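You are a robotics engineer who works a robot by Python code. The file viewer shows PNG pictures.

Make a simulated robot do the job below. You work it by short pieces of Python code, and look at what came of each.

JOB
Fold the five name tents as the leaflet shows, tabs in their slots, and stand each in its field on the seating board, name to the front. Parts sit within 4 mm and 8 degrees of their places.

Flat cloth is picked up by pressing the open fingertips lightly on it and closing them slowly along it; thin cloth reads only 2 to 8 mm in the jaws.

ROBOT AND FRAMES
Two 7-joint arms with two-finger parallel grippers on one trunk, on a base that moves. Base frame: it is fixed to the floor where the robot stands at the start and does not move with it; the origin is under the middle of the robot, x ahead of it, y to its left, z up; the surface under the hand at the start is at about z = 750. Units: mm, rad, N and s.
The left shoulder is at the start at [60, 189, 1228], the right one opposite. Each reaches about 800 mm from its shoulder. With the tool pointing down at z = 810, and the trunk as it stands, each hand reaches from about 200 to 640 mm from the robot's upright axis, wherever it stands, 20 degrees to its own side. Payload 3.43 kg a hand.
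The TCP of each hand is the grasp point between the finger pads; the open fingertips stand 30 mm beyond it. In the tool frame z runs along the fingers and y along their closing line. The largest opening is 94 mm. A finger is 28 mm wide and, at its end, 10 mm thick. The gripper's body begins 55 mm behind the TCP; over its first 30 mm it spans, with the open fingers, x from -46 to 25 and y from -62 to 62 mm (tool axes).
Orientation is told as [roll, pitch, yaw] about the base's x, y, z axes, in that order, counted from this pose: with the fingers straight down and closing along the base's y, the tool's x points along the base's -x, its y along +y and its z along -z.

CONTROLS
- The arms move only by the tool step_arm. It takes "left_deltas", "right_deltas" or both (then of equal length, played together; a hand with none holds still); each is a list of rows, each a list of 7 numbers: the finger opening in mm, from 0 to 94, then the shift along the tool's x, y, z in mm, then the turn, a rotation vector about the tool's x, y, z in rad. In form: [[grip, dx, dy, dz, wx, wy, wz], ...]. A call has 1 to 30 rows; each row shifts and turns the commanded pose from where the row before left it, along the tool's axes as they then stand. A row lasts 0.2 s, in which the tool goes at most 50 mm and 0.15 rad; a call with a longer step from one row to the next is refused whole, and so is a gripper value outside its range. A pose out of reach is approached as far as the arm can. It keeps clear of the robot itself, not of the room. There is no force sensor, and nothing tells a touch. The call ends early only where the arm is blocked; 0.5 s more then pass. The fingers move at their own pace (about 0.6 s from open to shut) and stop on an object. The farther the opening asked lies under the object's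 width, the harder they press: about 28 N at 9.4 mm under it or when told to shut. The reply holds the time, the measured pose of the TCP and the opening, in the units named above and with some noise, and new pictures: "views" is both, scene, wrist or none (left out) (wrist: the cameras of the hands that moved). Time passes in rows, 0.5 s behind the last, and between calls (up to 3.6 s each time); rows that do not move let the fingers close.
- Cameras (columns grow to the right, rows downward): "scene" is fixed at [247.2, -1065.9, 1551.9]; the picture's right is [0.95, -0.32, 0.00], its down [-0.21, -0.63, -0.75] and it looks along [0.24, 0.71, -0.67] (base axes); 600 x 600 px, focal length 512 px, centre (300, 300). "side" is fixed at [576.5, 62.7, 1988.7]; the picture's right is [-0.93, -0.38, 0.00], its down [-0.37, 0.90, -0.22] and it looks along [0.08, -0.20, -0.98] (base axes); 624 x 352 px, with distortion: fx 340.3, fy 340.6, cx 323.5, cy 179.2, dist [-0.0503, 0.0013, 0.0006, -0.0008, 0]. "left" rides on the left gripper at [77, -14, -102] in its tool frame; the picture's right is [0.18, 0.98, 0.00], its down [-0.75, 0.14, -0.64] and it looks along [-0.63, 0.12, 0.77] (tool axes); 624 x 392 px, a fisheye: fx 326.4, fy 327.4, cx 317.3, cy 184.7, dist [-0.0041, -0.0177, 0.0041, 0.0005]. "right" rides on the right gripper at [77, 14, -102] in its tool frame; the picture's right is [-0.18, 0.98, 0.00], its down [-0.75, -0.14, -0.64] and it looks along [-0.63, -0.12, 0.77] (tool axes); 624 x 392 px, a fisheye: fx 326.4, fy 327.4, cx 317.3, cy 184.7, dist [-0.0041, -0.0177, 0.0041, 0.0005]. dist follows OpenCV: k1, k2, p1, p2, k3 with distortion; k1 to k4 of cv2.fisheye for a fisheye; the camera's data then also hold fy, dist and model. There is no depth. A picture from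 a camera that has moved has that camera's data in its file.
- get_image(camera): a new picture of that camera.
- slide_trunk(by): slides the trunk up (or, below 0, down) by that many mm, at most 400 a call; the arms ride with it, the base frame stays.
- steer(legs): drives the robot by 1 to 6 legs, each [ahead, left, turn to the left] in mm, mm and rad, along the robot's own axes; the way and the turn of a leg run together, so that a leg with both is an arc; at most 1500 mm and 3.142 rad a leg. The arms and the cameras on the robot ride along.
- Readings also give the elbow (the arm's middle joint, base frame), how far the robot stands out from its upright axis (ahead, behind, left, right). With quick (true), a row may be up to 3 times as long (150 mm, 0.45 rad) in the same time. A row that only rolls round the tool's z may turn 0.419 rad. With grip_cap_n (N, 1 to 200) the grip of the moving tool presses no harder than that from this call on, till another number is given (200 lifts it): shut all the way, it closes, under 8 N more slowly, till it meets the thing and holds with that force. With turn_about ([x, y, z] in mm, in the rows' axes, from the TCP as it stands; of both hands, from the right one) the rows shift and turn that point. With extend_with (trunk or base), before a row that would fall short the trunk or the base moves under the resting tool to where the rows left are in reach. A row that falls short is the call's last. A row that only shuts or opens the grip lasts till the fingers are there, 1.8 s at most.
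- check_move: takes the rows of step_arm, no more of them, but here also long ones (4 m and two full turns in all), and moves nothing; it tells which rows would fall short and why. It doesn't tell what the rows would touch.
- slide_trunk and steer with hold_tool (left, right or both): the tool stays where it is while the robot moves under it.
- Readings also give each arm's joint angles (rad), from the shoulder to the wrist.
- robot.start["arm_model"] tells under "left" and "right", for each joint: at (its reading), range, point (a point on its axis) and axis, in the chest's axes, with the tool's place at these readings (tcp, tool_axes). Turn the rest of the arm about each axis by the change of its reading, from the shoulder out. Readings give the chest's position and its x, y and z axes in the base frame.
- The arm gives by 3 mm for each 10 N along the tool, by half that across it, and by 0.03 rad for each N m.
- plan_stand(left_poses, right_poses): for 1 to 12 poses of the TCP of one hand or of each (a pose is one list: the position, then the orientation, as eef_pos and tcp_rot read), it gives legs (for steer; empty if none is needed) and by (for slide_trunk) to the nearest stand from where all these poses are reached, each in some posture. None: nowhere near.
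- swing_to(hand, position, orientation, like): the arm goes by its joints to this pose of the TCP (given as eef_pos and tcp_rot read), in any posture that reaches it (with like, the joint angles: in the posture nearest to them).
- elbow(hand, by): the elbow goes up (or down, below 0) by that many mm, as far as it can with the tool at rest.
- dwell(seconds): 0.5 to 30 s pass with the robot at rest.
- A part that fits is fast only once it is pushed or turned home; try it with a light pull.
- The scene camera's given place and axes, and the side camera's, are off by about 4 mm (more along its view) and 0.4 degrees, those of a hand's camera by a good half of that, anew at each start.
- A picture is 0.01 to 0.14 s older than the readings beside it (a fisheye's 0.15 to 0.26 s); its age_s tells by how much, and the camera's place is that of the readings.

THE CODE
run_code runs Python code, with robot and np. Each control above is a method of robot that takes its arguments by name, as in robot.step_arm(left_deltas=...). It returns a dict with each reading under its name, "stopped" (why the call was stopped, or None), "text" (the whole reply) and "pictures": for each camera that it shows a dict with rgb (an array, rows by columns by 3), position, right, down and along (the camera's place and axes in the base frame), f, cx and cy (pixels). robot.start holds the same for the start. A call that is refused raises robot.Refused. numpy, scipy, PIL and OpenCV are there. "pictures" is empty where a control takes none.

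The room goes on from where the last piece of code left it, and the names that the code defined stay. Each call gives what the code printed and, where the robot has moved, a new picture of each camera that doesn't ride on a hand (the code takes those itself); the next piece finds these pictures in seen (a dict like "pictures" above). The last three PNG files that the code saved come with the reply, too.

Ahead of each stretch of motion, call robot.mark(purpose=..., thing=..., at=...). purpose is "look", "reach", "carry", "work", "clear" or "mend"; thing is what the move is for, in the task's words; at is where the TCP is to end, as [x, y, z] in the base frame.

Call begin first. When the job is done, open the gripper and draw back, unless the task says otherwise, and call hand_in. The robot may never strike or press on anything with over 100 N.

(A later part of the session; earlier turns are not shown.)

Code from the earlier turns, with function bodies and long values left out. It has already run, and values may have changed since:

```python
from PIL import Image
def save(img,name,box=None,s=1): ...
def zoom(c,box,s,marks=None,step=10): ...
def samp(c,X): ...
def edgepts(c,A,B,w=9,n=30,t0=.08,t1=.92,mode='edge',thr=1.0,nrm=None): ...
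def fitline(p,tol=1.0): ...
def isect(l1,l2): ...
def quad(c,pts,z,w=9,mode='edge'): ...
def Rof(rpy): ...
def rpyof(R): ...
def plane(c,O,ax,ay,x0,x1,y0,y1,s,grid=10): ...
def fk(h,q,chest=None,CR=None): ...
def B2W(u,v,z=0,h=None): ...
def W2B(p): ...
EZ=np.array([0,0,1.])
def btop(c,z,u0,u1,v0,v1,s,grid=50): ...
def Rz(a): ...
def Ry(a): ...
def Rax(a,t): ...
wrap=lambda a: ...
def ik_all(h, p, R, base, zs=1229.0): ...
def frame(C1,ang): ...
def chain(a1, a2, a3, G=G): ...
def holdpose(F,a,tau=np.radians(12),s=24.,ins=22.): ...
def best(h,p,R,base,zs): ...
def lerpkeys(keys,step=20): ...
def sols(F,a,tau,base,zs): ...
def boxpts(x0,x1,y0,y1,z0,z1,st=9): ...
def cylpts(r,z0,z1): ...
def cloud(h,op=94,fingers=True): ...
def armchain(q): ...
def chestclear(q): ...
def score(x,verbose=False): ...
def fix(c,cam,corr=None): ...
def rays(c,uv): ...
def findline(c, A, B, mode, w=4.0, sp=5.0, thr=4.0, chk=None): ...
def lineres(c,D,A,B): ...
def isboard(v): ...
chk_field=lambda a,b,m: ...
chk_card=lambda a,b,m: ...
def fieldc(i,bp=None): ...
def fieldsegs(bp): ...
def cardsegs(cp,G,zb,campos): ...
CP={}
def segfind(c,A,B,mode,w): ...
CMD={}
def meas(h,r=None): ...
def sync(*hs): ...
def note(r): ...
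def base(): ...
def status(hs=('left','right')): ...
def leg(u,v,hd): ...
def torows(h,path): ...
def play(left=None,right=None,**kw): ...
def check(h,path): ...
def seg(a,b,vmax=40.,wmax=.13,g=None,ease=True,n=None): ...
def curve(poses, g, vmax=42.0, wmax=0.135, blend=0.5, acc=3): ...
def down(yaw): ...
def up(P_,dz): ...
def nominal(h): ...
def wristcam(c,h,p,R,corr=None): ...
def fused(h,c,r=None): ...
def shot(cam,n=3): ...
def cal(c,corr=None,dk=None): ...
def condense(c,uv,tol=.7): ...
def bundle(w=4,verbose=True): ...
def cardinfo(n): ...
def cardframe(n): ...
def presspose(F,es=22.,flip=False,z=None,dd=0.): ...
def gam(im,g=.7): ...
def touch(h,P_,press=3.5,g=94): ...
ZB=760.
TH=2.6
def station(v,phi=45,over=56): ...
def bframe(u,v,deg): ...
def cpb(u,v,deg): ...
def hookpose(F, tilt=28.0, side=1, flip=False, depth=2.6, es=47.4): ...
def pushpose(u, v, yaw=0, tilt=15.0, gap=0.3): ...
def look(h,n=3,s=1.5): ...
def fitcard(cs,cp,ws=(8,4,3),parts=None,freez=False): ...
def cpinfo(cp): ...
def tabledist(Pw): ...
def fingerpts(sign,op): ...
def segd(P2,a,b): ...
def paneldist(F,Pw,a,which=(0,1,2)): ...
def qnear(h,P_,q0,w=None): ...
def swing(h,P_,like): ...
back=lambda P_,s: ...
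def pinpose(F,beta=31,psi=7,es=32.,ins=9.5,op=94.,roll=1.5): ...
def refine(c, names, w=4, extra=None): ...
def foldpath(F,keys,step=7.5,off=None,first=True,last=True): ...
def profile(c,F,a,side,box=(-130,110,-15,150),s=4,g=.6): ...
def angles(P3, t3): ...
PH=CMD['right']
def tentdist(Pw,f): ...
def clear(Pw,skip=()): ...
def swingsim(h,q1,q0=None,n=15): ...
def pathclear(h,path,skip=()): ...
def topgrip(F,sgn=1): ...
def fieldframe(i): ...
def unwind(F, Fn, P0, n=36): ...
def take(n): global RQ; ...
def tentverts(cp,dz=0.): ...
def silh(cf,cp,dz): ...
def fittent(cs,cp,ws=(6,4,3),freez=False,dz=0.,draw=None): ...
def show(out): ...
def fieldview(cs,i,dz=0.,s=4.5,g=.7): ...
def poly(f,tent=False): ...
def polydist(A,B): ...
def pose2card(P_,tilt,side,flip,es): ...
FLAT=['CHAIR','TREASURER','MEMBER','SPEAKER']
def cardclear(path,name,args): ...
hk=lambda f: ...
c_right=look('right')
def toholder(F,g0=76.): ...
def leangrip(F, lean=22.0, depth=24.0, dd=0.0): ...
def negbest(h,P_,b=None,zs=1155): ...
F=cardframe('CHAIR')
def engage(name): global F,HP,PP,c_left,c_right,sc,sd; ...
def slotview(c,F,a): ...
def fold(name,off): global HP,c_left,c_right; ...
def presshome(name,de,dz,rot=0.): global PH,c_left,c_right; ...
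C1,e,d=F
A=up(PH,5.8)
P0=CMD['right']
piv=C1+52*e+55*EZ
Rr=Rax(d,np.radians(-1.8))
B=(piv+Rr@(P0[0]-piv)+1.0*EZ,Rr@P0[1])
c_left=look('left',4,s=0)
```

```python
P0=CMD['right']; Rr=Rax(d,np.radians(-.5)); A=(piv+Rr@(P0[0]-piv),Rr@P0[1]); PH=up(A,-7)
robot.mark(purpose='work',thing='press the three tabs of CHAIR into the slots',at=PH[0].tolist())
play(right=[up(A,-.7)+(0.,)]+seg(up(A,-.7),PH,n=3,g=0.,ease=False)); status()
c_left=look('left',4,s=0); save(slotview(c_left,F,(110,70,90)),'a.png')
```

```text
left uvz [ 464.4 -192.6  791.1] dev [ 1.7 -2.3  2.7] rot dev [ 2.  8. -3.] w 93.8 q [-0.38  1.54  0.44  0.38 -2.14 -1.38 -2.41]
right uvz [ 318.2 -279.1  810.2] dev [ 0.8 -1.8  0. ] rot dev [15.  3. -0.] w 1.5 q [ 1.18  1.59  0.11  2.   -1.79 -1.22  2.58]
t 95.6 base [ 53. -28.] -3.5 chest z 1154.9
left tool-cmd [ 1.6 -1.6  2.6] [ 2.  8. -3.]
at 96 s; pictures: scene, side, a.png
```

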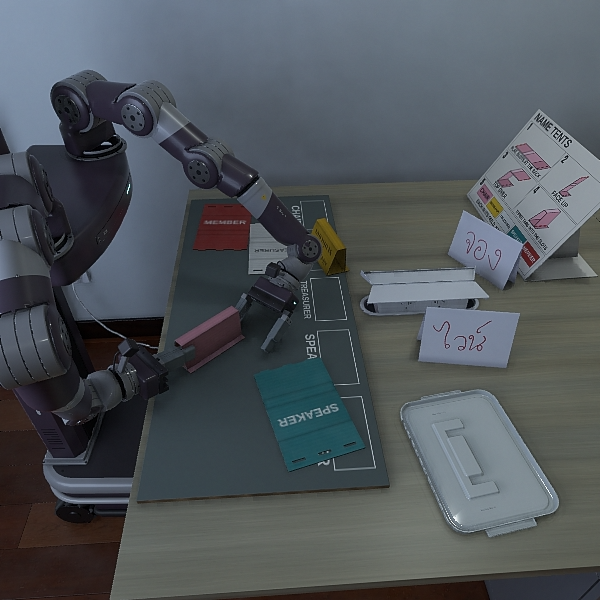

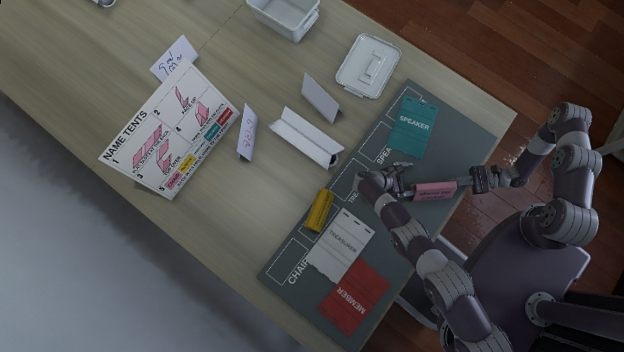

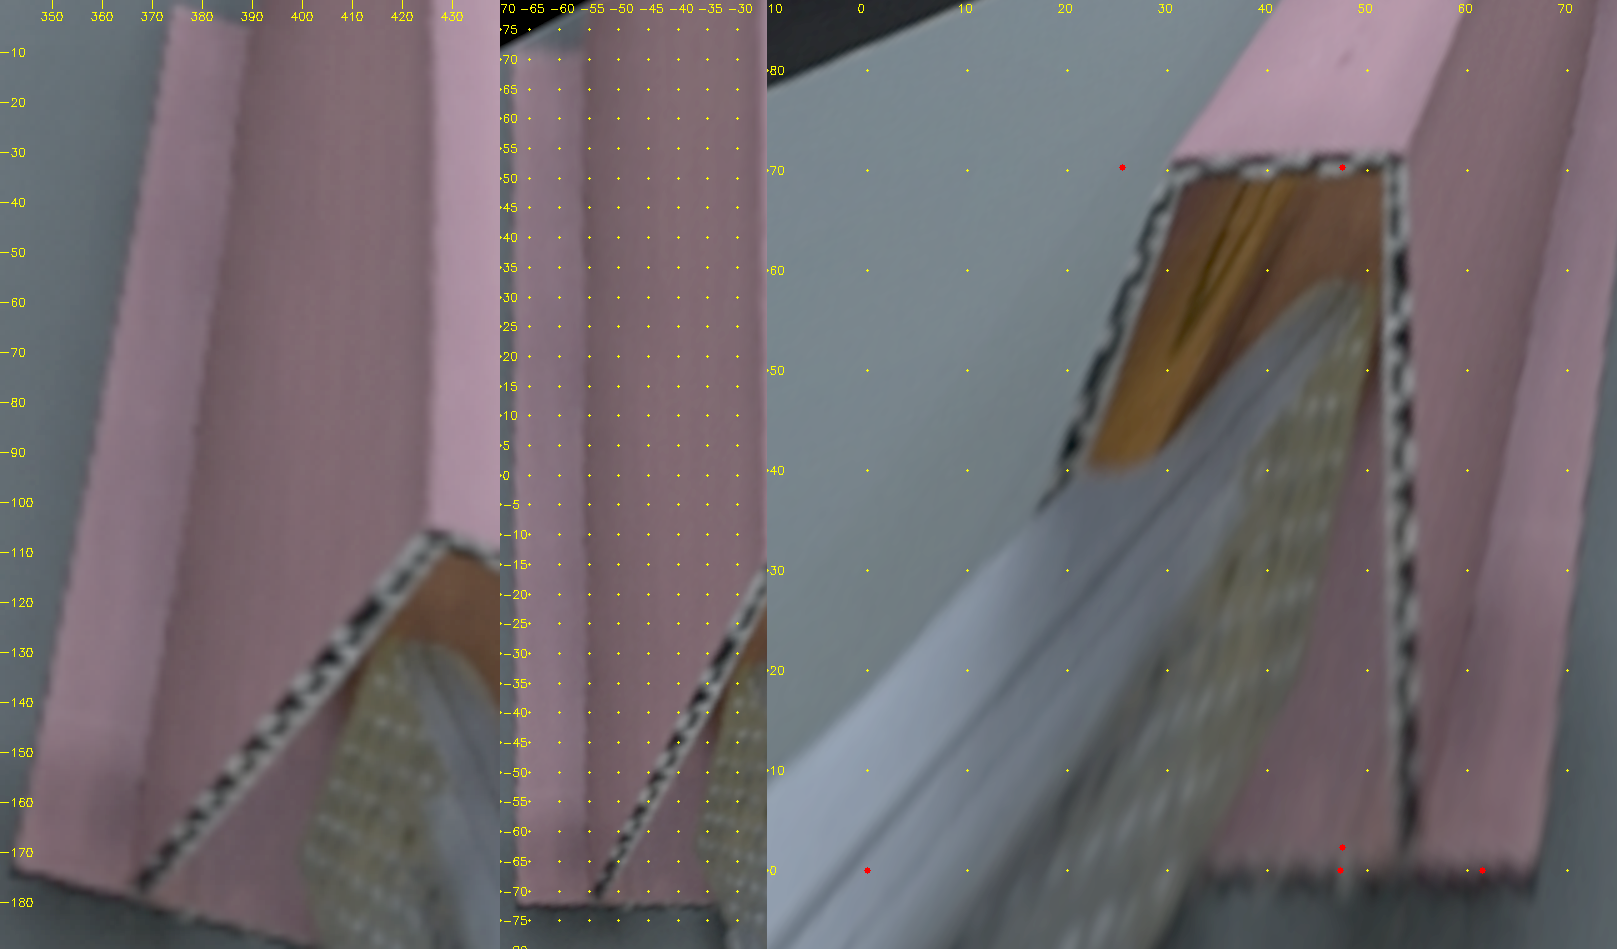

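```python
def pull(name,dz):
    global c_left
    robot.mark(purpose='work',thing='light pull on the tabs of '+name,at=up(PH,dz)[0].tolist())
    play(right=seg(PH,up(PH,dz),n=3,g=0.,ease=False)); status()
    c_left=look('left',4,s=0); save(slotview(c_left,F,(110,70,90)),'a.png')
pull('CHAIR',6.)
```

```text
left uvz [ 464.5 -192.6  791.1] dev [ 1.8 -2.3  2.7] rot dev [ 1. 11. -2.] w 93.9 q [-0.38  1.54  0.45  0.38 -2.14 -1.38 -2.41]
right uvz [ 318.1 -279.   813.3] dev [ 0.7 -1.7 -2.9] rot dev [ 2.  4. -1.] w 1.5 q [ 1.18  1.57  0.11  2.02 -1.79 -1.21  2.56]
t 96.4 base [ 53. -28.] -3.5 chest z 1154.4
left tool-cmd [ 1.9 -1.6  2.1] [ 1. 11. -2.]
at 96 s; pictures: scene, side, a.png
```

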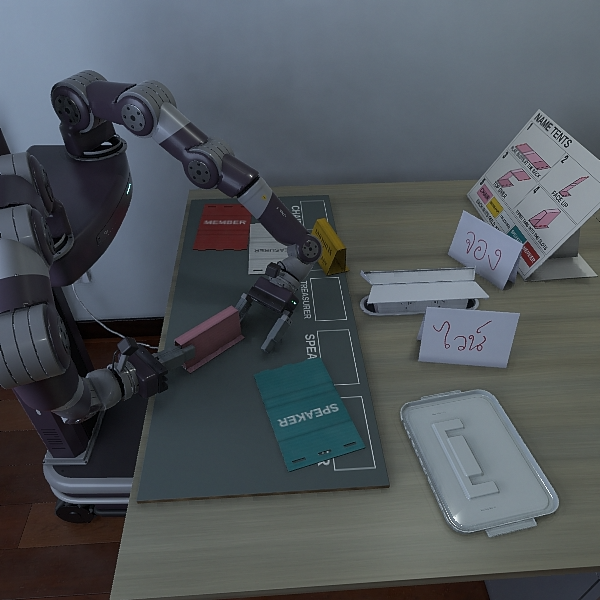

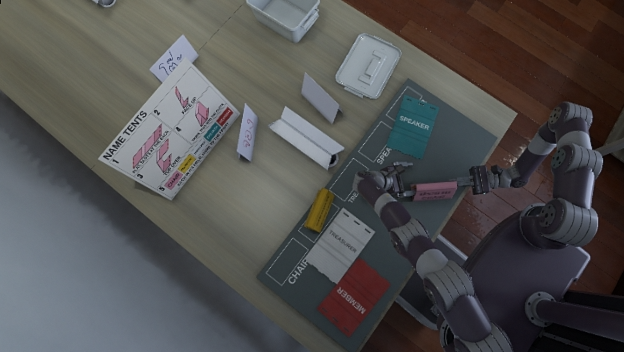

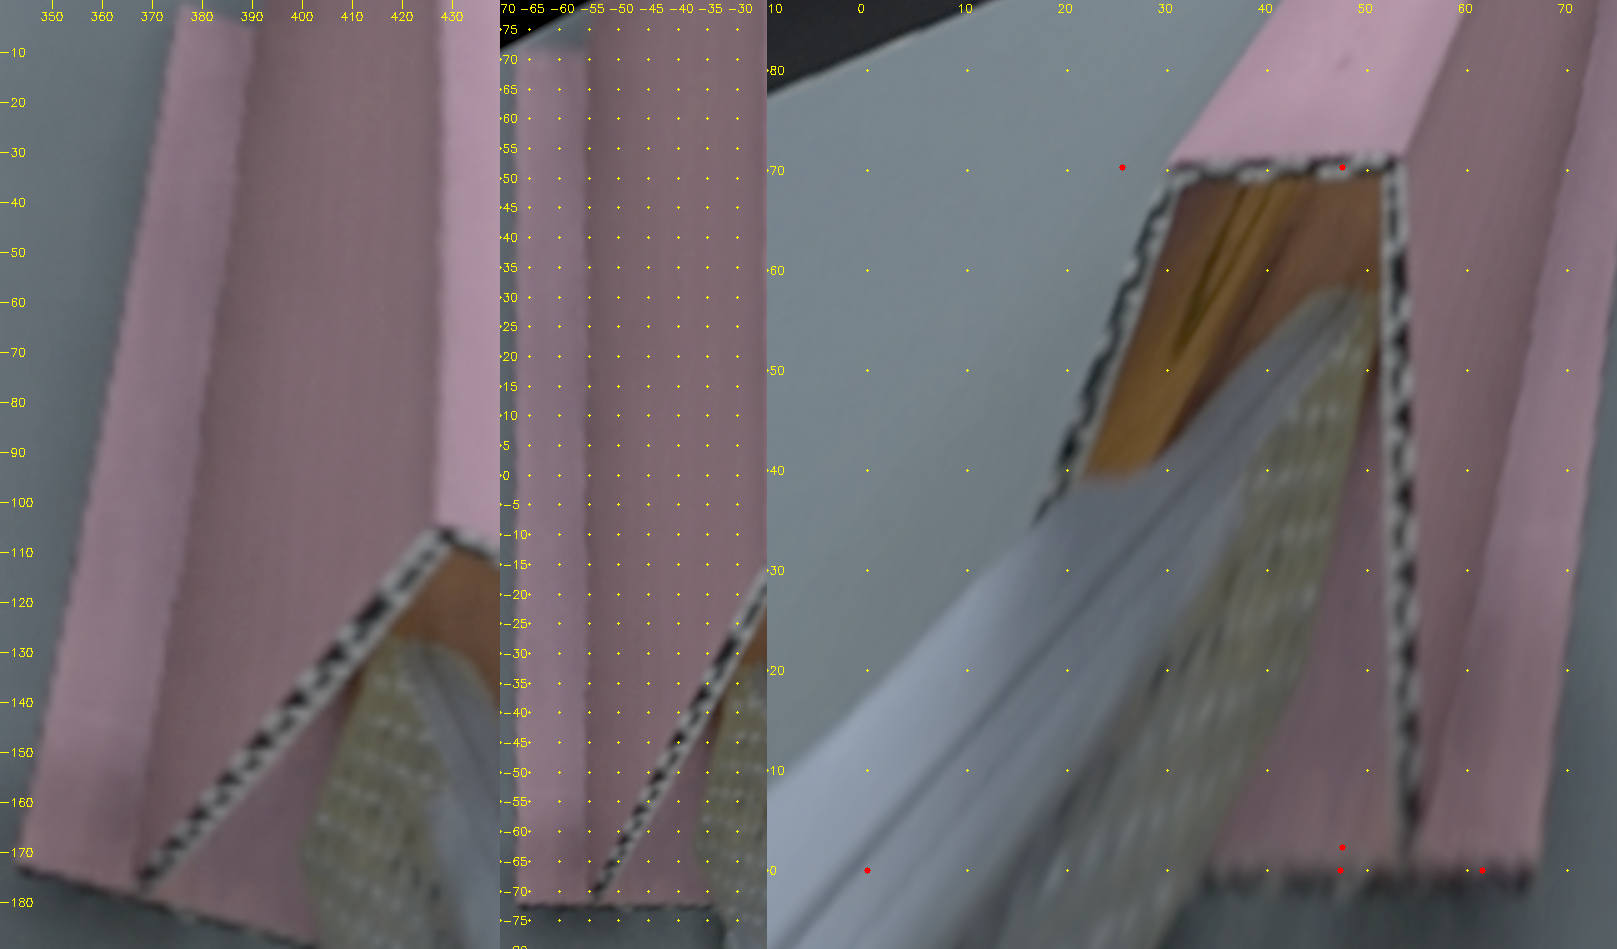

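```python
play(right=seg(CMD['right'],up(PH,9),n=2,g=0.,ease=False)); status()
c_left=look('left',4,s=0); save(slotview(c_left,F,(110,70,90)),'a.png')
```

```text
left uvz [ 464.3 -192.5  791.6] dev [ 1.6 -2.2  3.2] rot dev [ 1. 11. -2.] w 93.9 q [-0.38  1.54  0.45  0.38 -2.14 -1.38 -2.41]
right uvz [ 317.2 -278.3  817. ] dev [-0.2 -1.  -2.2] rot dev [-1.  3.  2.] w 1.5 q [ 1.18  1.56  0.12  2.03 -1.79 -1.21  2.56]
t 97.3 base [ 53. -28.] -3.5 chest z 1154.6
left tool-cmd [ 1.6 -1.5  2.5] [ 2. 11. -2.]
at 97 s; pictures: scene, side, a.png
```

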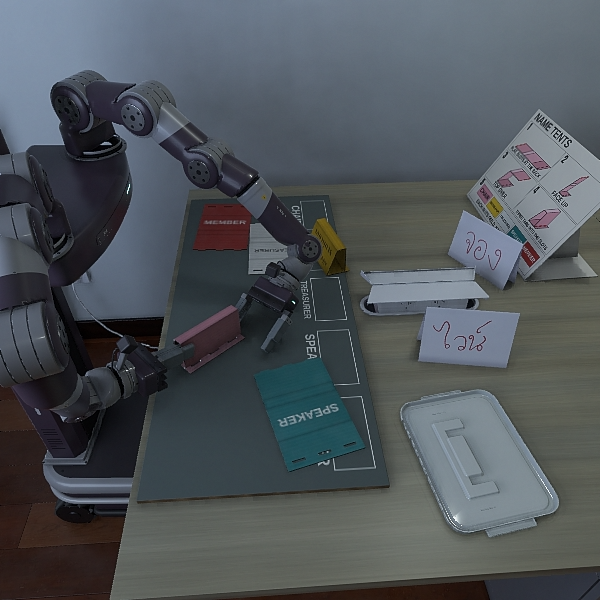

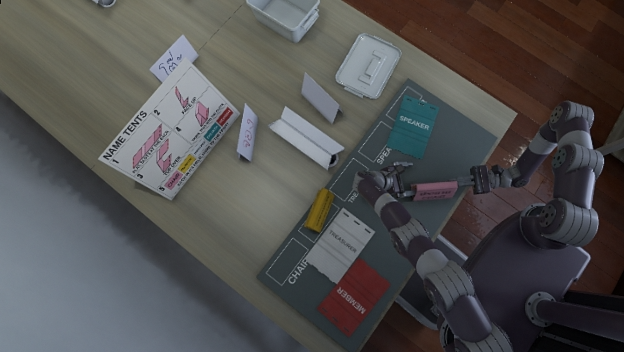

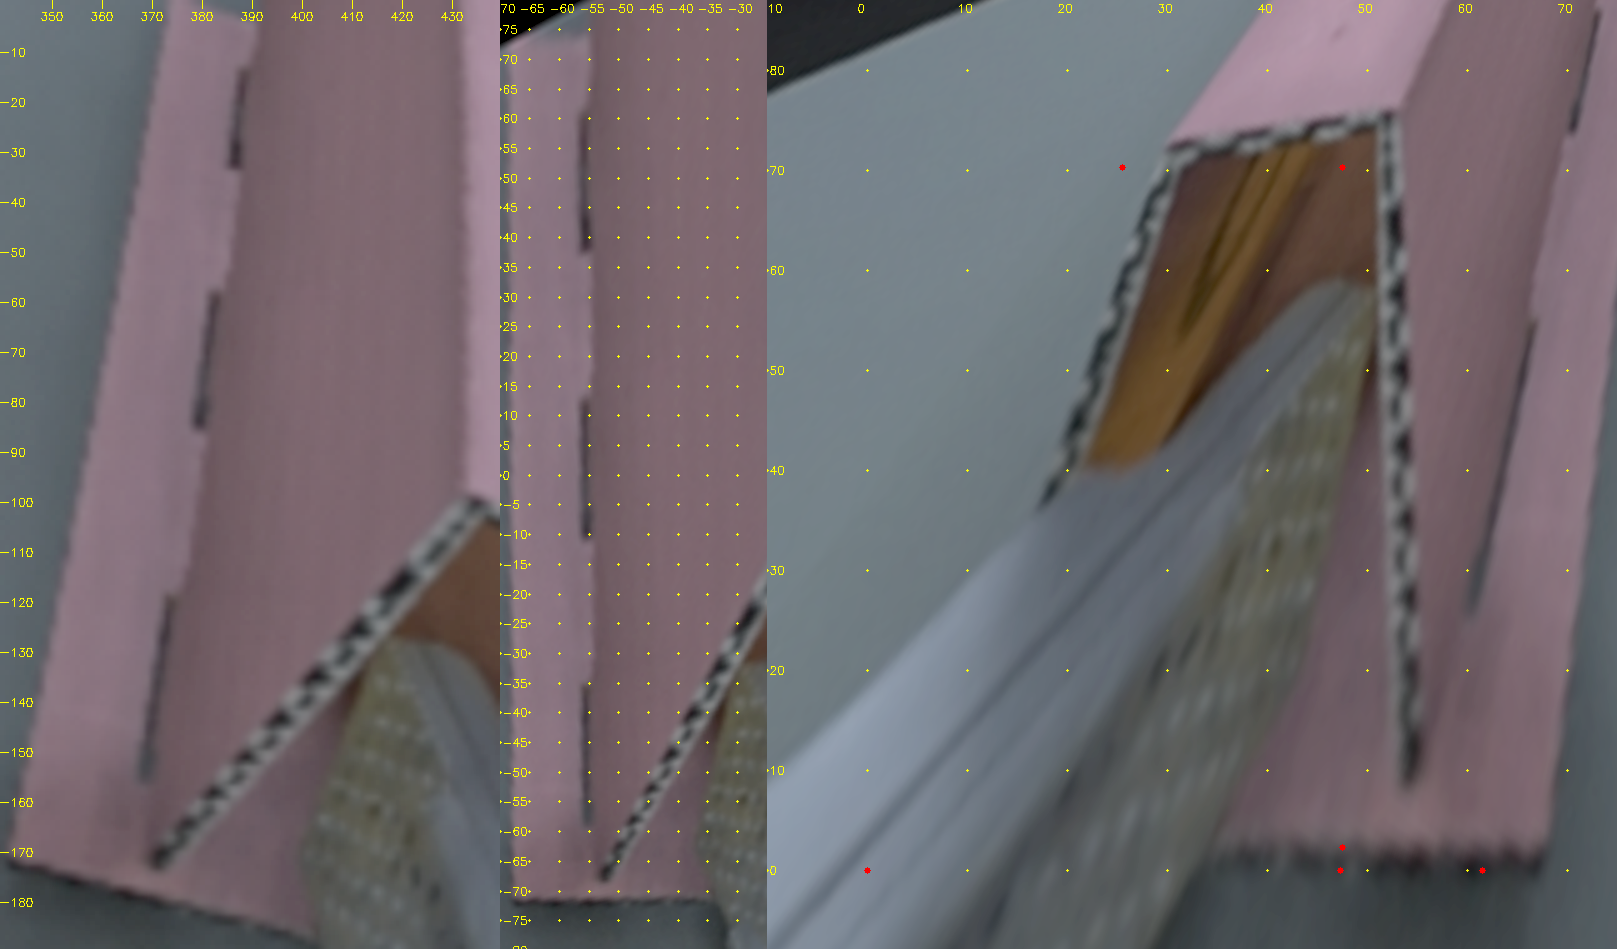

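```python
old=np.array(Image.open('left.png')); new=np.array(Image.fromarray(gam(c_left['rgb'],.8)).resize((936,588),Image.LANCZOS))
save(np.vstack([np.hstack([x[20:200,200:380],x[0:180,500:680],x[150:330,480:660],x[150:330,620:800]]) for x in (old,new)]),'b.png',None,2)
refine(c_left,['SPEAKER']); cl=cal(c_left)
sc=shot('scene'); print(cardinfo('CHAIR'))
Fb=show(fitcard([cl],CP['CHAIR']+np.r_[4*e[:2],0],parts=[0,1],ws=(5,3)))
Fq=frame([Fb[0],Fb[1],ZB+TH/2],Fb[2]); p,R=cl['tp']; print('finger to panels',paneldist(Fq,fingerpts(1,94)@R.T+p,(110,70,90)))
c_right=look('right',s=0); save(np.hstack([profile(c_right,F,(110,70,90),-1,(-10,75,-8,87),8),profile(c_left,F,(110,70,90),1,(-10,75,-8,87),8)]),'a.png')
```

```text
refine 11 [0.1 1.2 0.1] [ 0.9  0.2 -0.4] 0.62
(array([ 344., -187.]), np.float64(-49.2))
([347.3, -191.4], -49.0) (2, 0.13, 0.0)
finger to panels [1.0, 25.7, 12.8]
right tool-cmd [-0.3 -1.5 -2.3] [1. 3. 1.]
at 97 s; pictures: b.png, a.png
```

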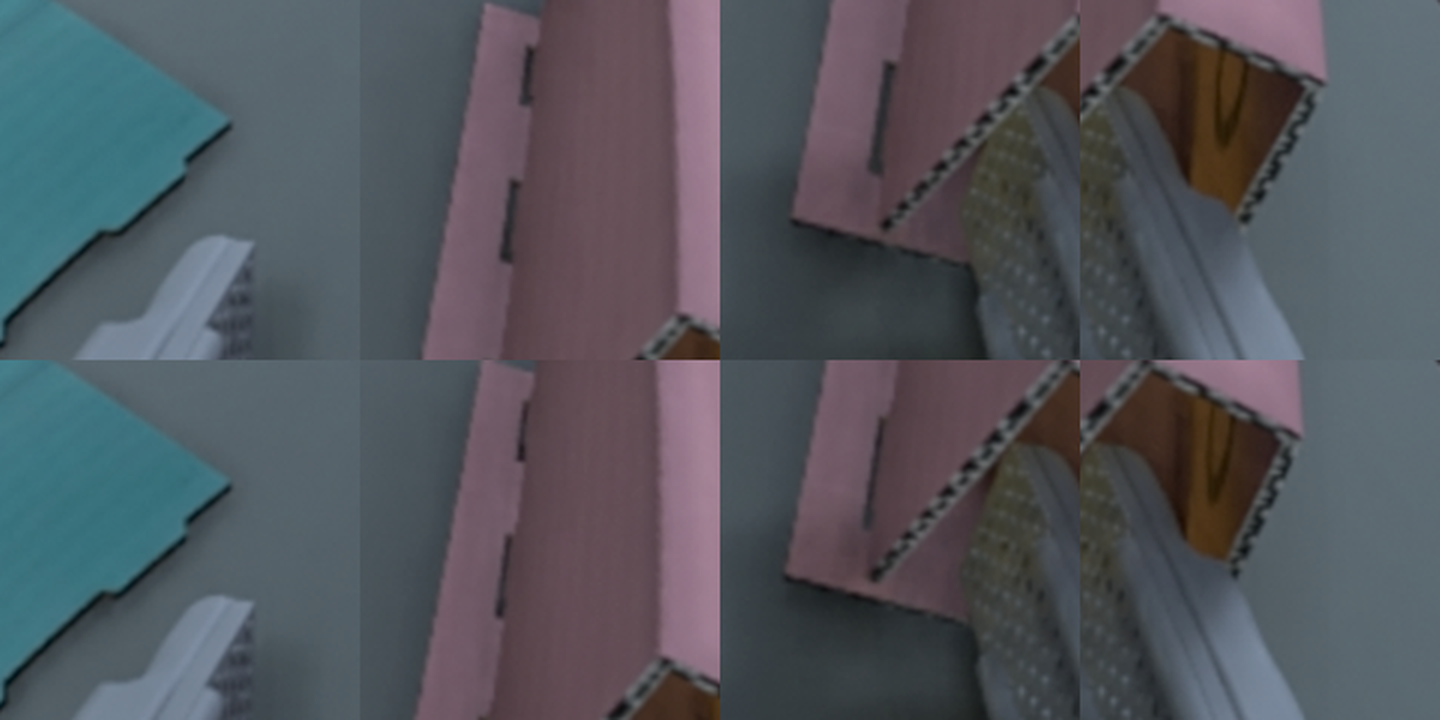

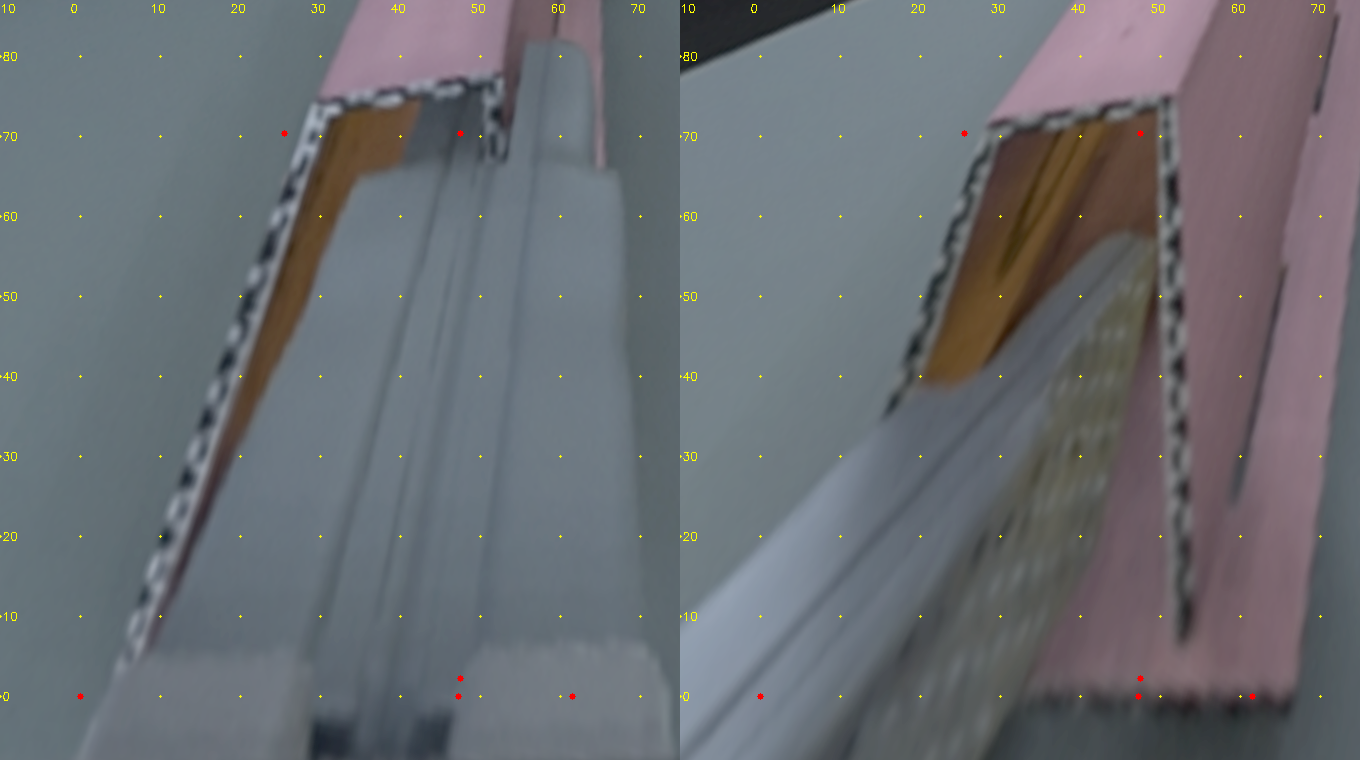

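```python
F=frame(F[0]+4.8*e,np.arctan2(e[1],e[0])); C1,e,d=F
P0=CMD['right']
R1=Rax(d,np.radians(1.0)); pv=C1+47.4*e+74*EZ; A=(pv+R1@(P0[0]-pv),R1@P0[1])
R2=Rax(e,np.radians(1.1)); pv=C1+47.4*e+72*d; assert (R2@(-144*d))[2]<0
A=(pv+R2@(A[0]-pv)-1.5*EZ,R2@A[1])
robot.mark(purpose='mend',thing='line up the tabs of CHAIR with the slots',at=A[0].tolist())
play(right=seg(P0,A,n=2,g=0.,ease=False)); status(['right'])
def slotshot(a=(110,70,90)):
    global c_left
    c_left=look('left',4,s=0); refine(c_left,[n for n in FLAT if n in ('SPEAKER',)]); save(slotview(c_left,F,a),'a.png')
slotshot()
```

```text
right uvz [ 318.7 -280.6  811.9] dev [ 2.4 -2.8 -2.9] rot dev [-7. 11.  3.] w 1.5 q [ 1.18  1.58  0.11  2.   -1.8  -1.22  2.59]
t 98.1 base [ 53. -28.] -3.5 chest z 1154.6
left tool-cmd [ 1.8 -1.3  2. ] [ 2. 11. -2.]
refine 11 [0.1 1.1 0.1] [ 0.8  0.3 -0.3] 0.6
at 98 s; pictures: scene, side, a.png
```

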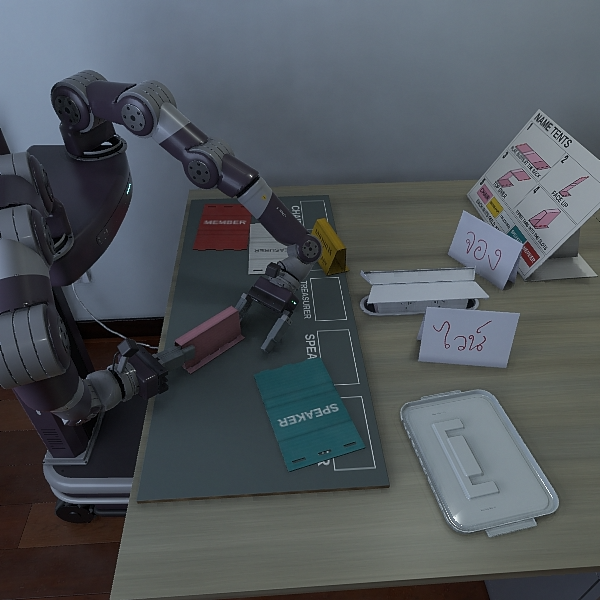

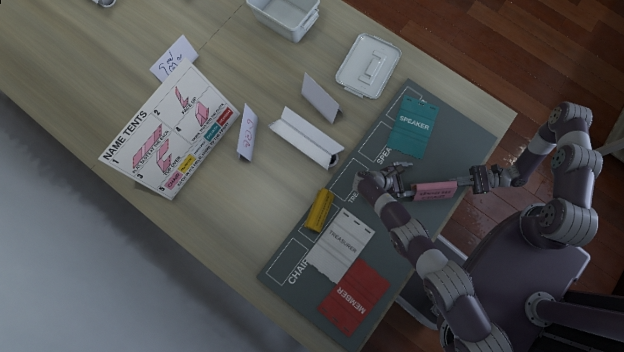

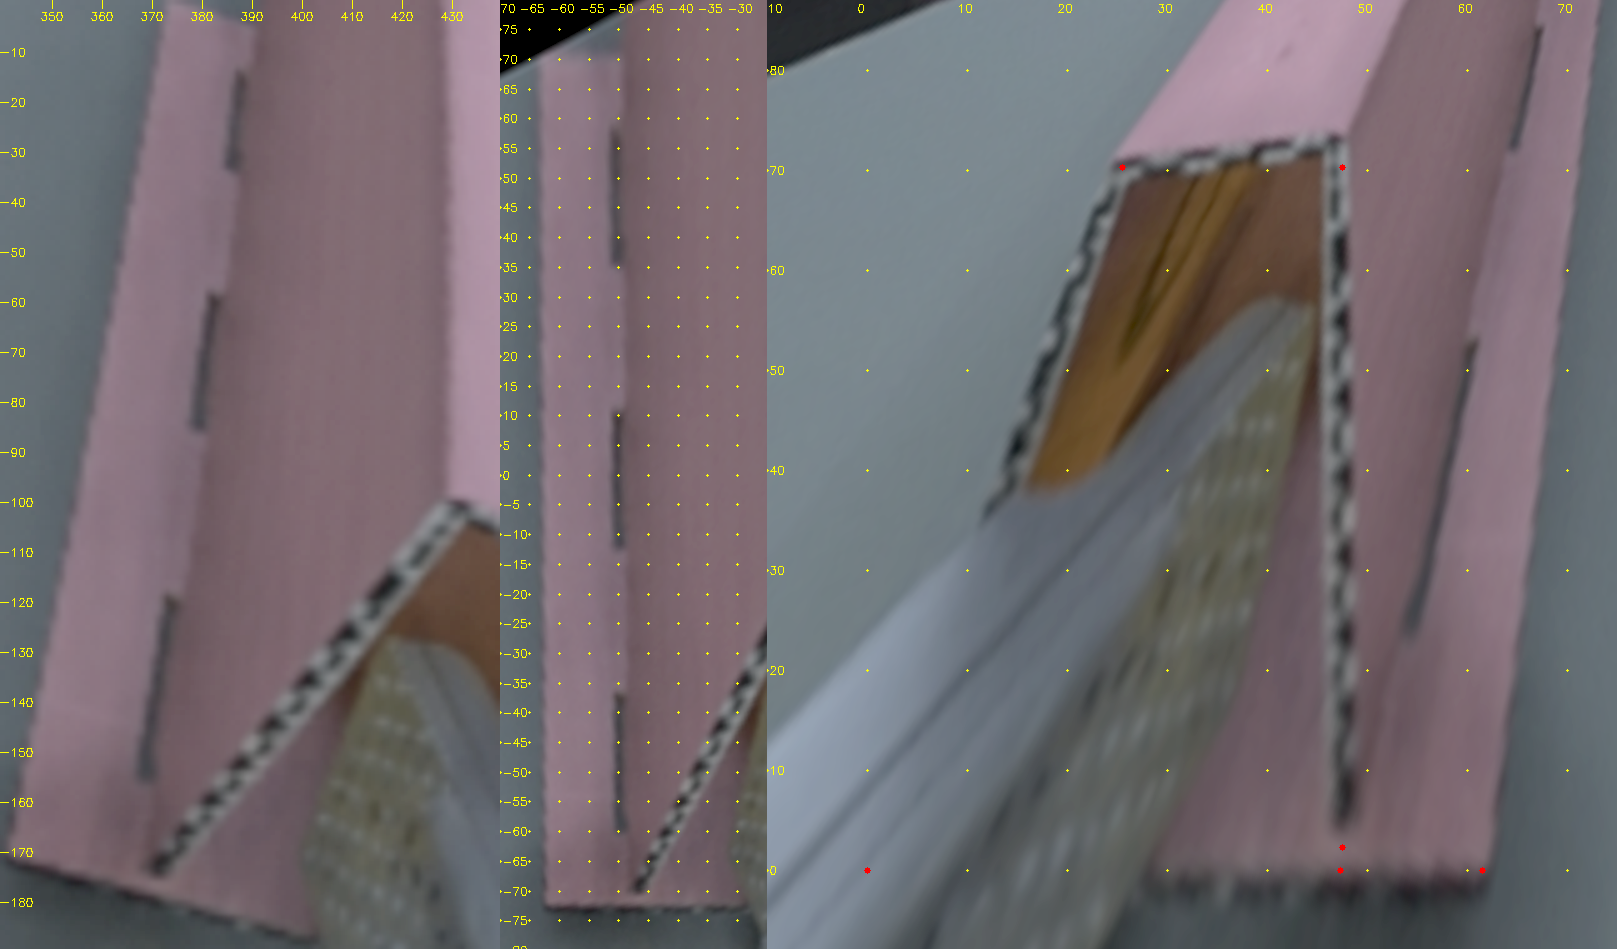

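```python
P0=CMD['right']; PH=(P0[0]-.5*e-7.5*EZ,P0[1])
robot.mark(purpose='work',thing='press the three tabs of CHAIR into the slots',at=PH[0].tolist())
play(right=seg(P0,PH,n=4,g=0.,ease=False)); status(['right']); slotshot(); cA=c_left
```

```text
right uvz [ 317.3 -279.8  810.4] dev [ 1.3 -2.4  3.1] rot dev [13.  2. -5.] w 2.1 q [ 1.18  1.6   0.11  1.98 -1.82 -1.23  2.61]
t 99.3 base [ 53. -29.] -3.5 chest z 1154.8
left tool-cmd [ 1.5 -1.2  2. ] [ 2. 12. -3.]
refine 11 [0.3 1.1 0.1] [ 1.   0.1 -0.2] 0.6
at 99 s; pictures: scene, side, a.png
```

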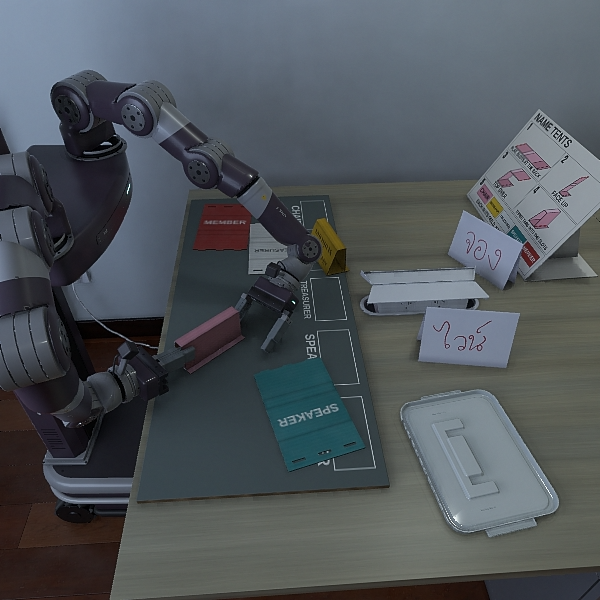

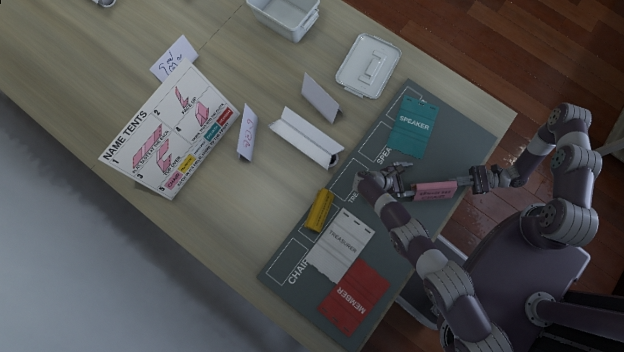

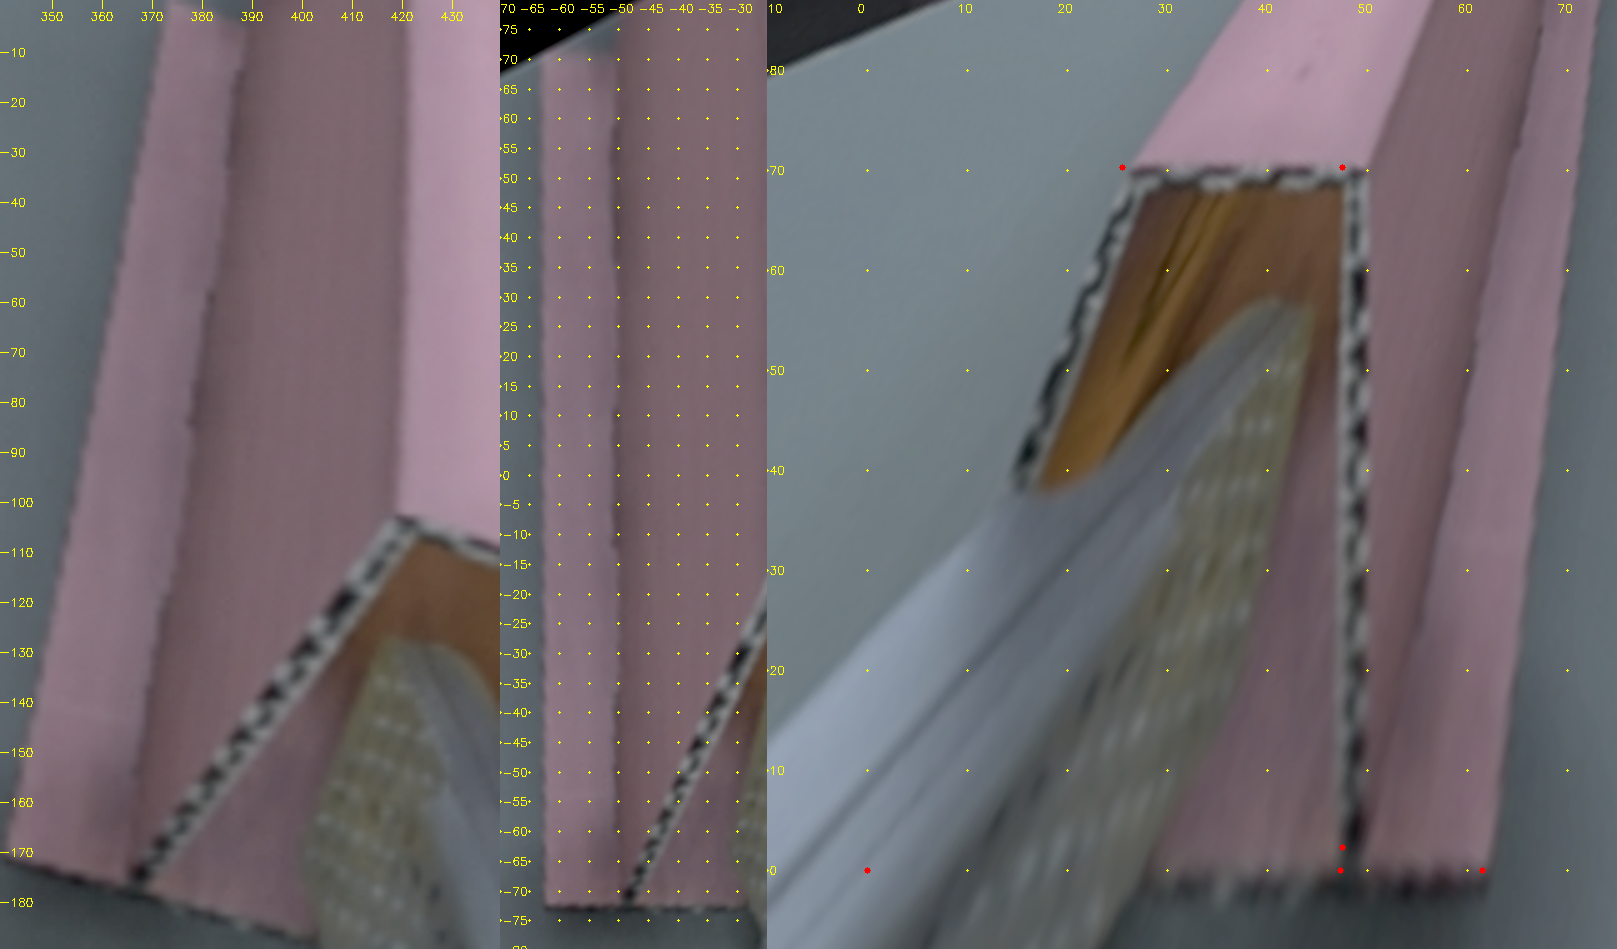

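```python
robot.mark(purpose='work',thing='light pull on the tabs of CHAIR',at=up(PH,6.8)[0].tolist())
play(right=seg(PH,up(PH,6.8),n=3,g=0.,ease=False)); status(['right']); slotshot(); cB=c_left
def cmp2(a,b): save(np.hstack([gam(zoom(c,(335,0,505,195),4.5,step=20),.6) for c in (a,b)]),'b.png')
cmp2(cA,cB)
```

```text
right uvz [ 317.3 -278.6  812.3] dev [ 1.3 -1.2 -1.8] rot dev [ 3.  2. -5.] w 2.0 q [ 1.19  1.59  0.12  2.   -1.81 -1.22  2.59]
t 100.2 base [ 53. -28.] -3.5 chest z 1154.4
left tool-cmd [ 1.8 -1.3  2.1] [ 1. 11. -1.]
refine 11 [-0.1  1.1 -0. ] [ 1.5  0.4 -0.9] 0.64
at 100 s; pictures: scene, side, a.png, b.png
```

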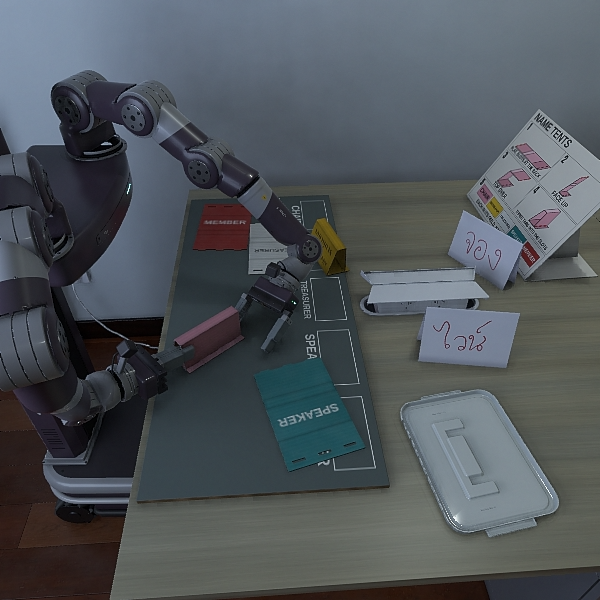

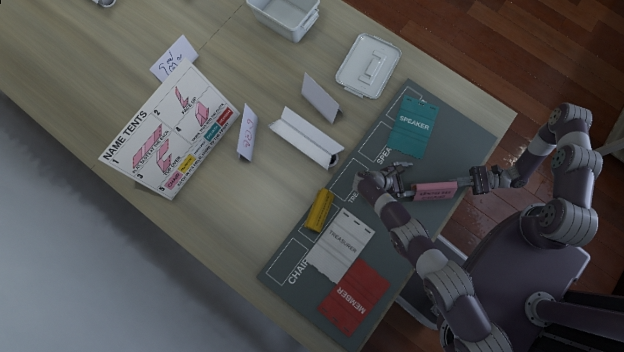

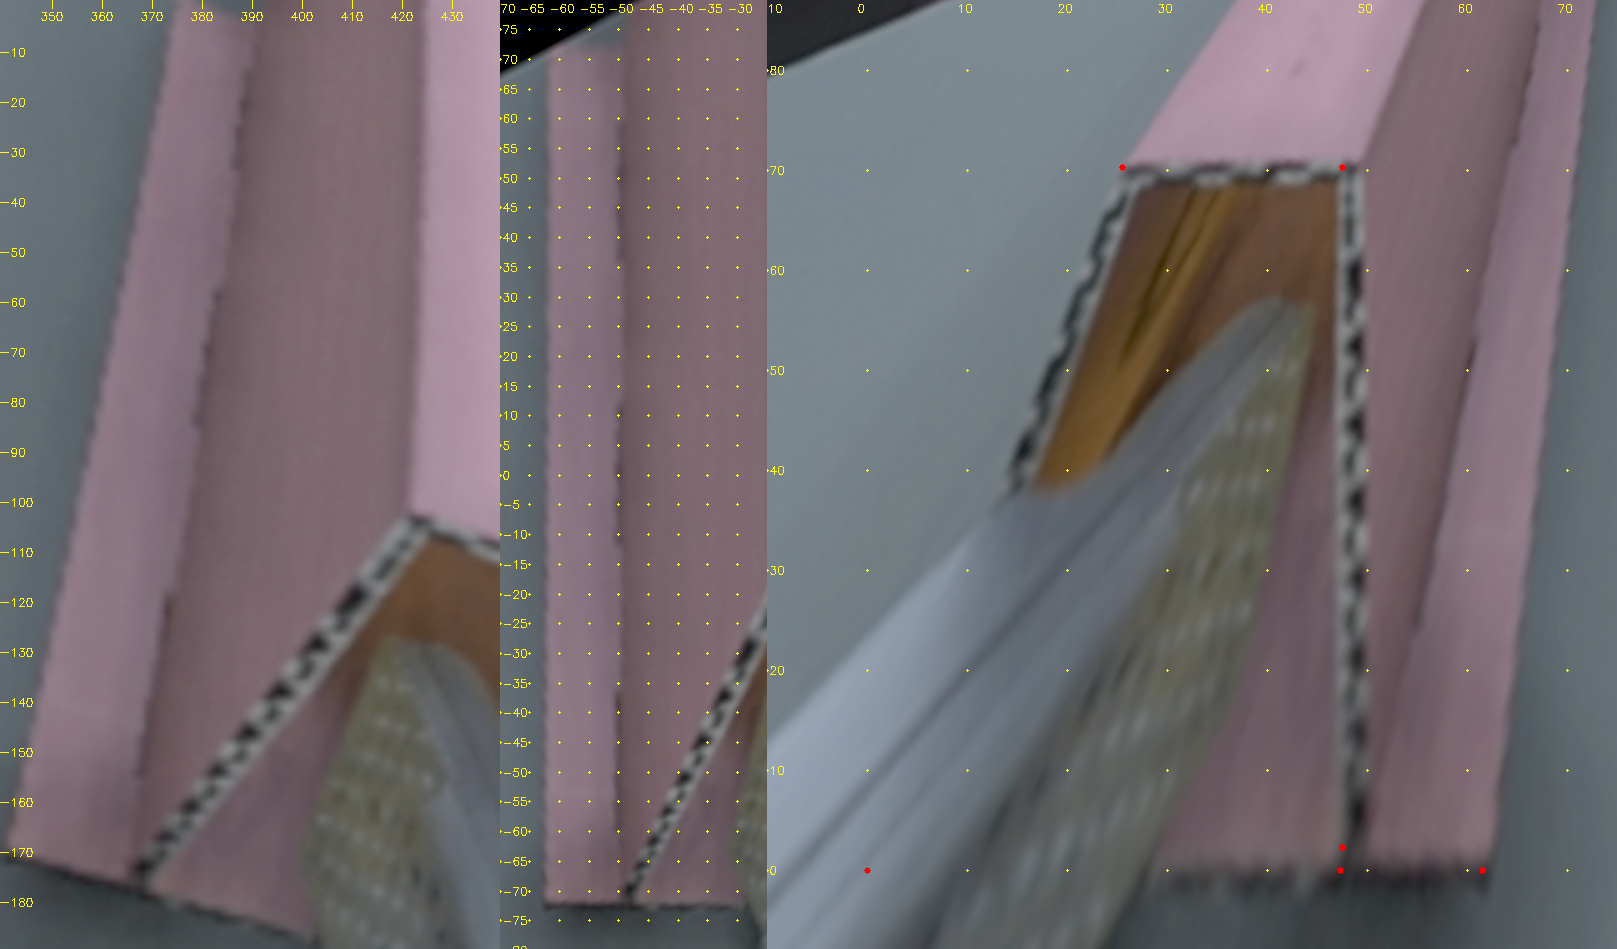

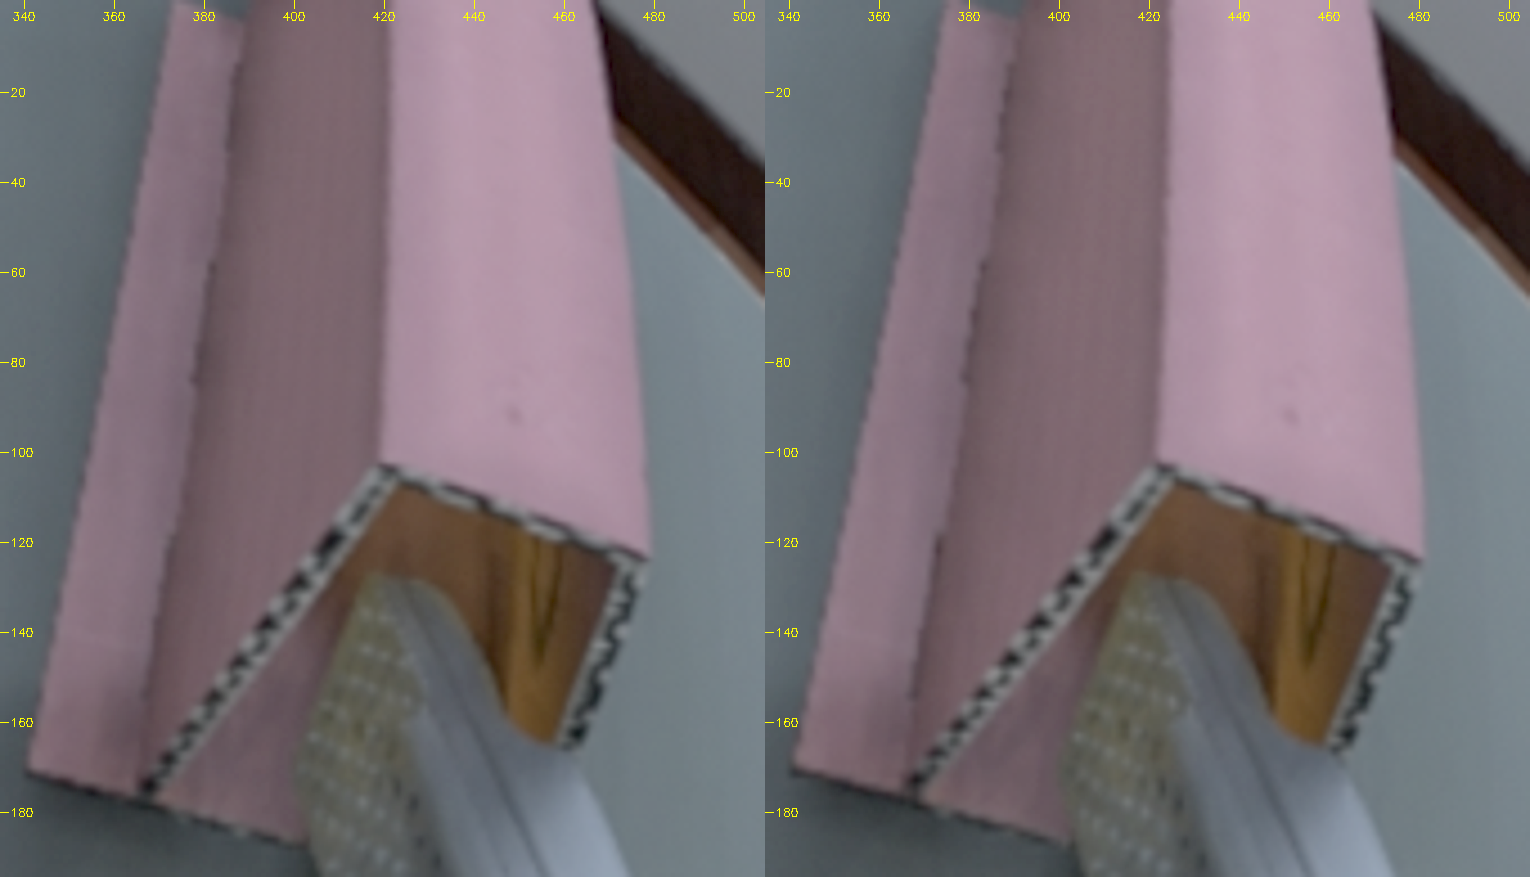

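```python
play(right=seg(CMD['right'],up(PH,8.8),n=2,g=0.,ease=False)); status(['right']); slotshot(); cC=c_left
cmp2(cB,cC)
```

```text
right uvz [ 316.1 -277.9  814.1] dev [ 0.1 -0.5 -2. ] rot dev [-7.  9. -3.] w 2.0 q [ 1.19  1.57  0.12  2.01 -1.8  -1.21  2.58]
t 101.4 base [ 53. -28.] -3.5 chest z 1154.6
left tool-cmd [ 2.  -1.5  2.5] [ 2. 11. -1.]
refine 11 [-0.1  1.1 -0.1] [ 1.3  0.2 -0.7] 0.62
at 101 s; pictures: scene, side, a.png, b.png
```

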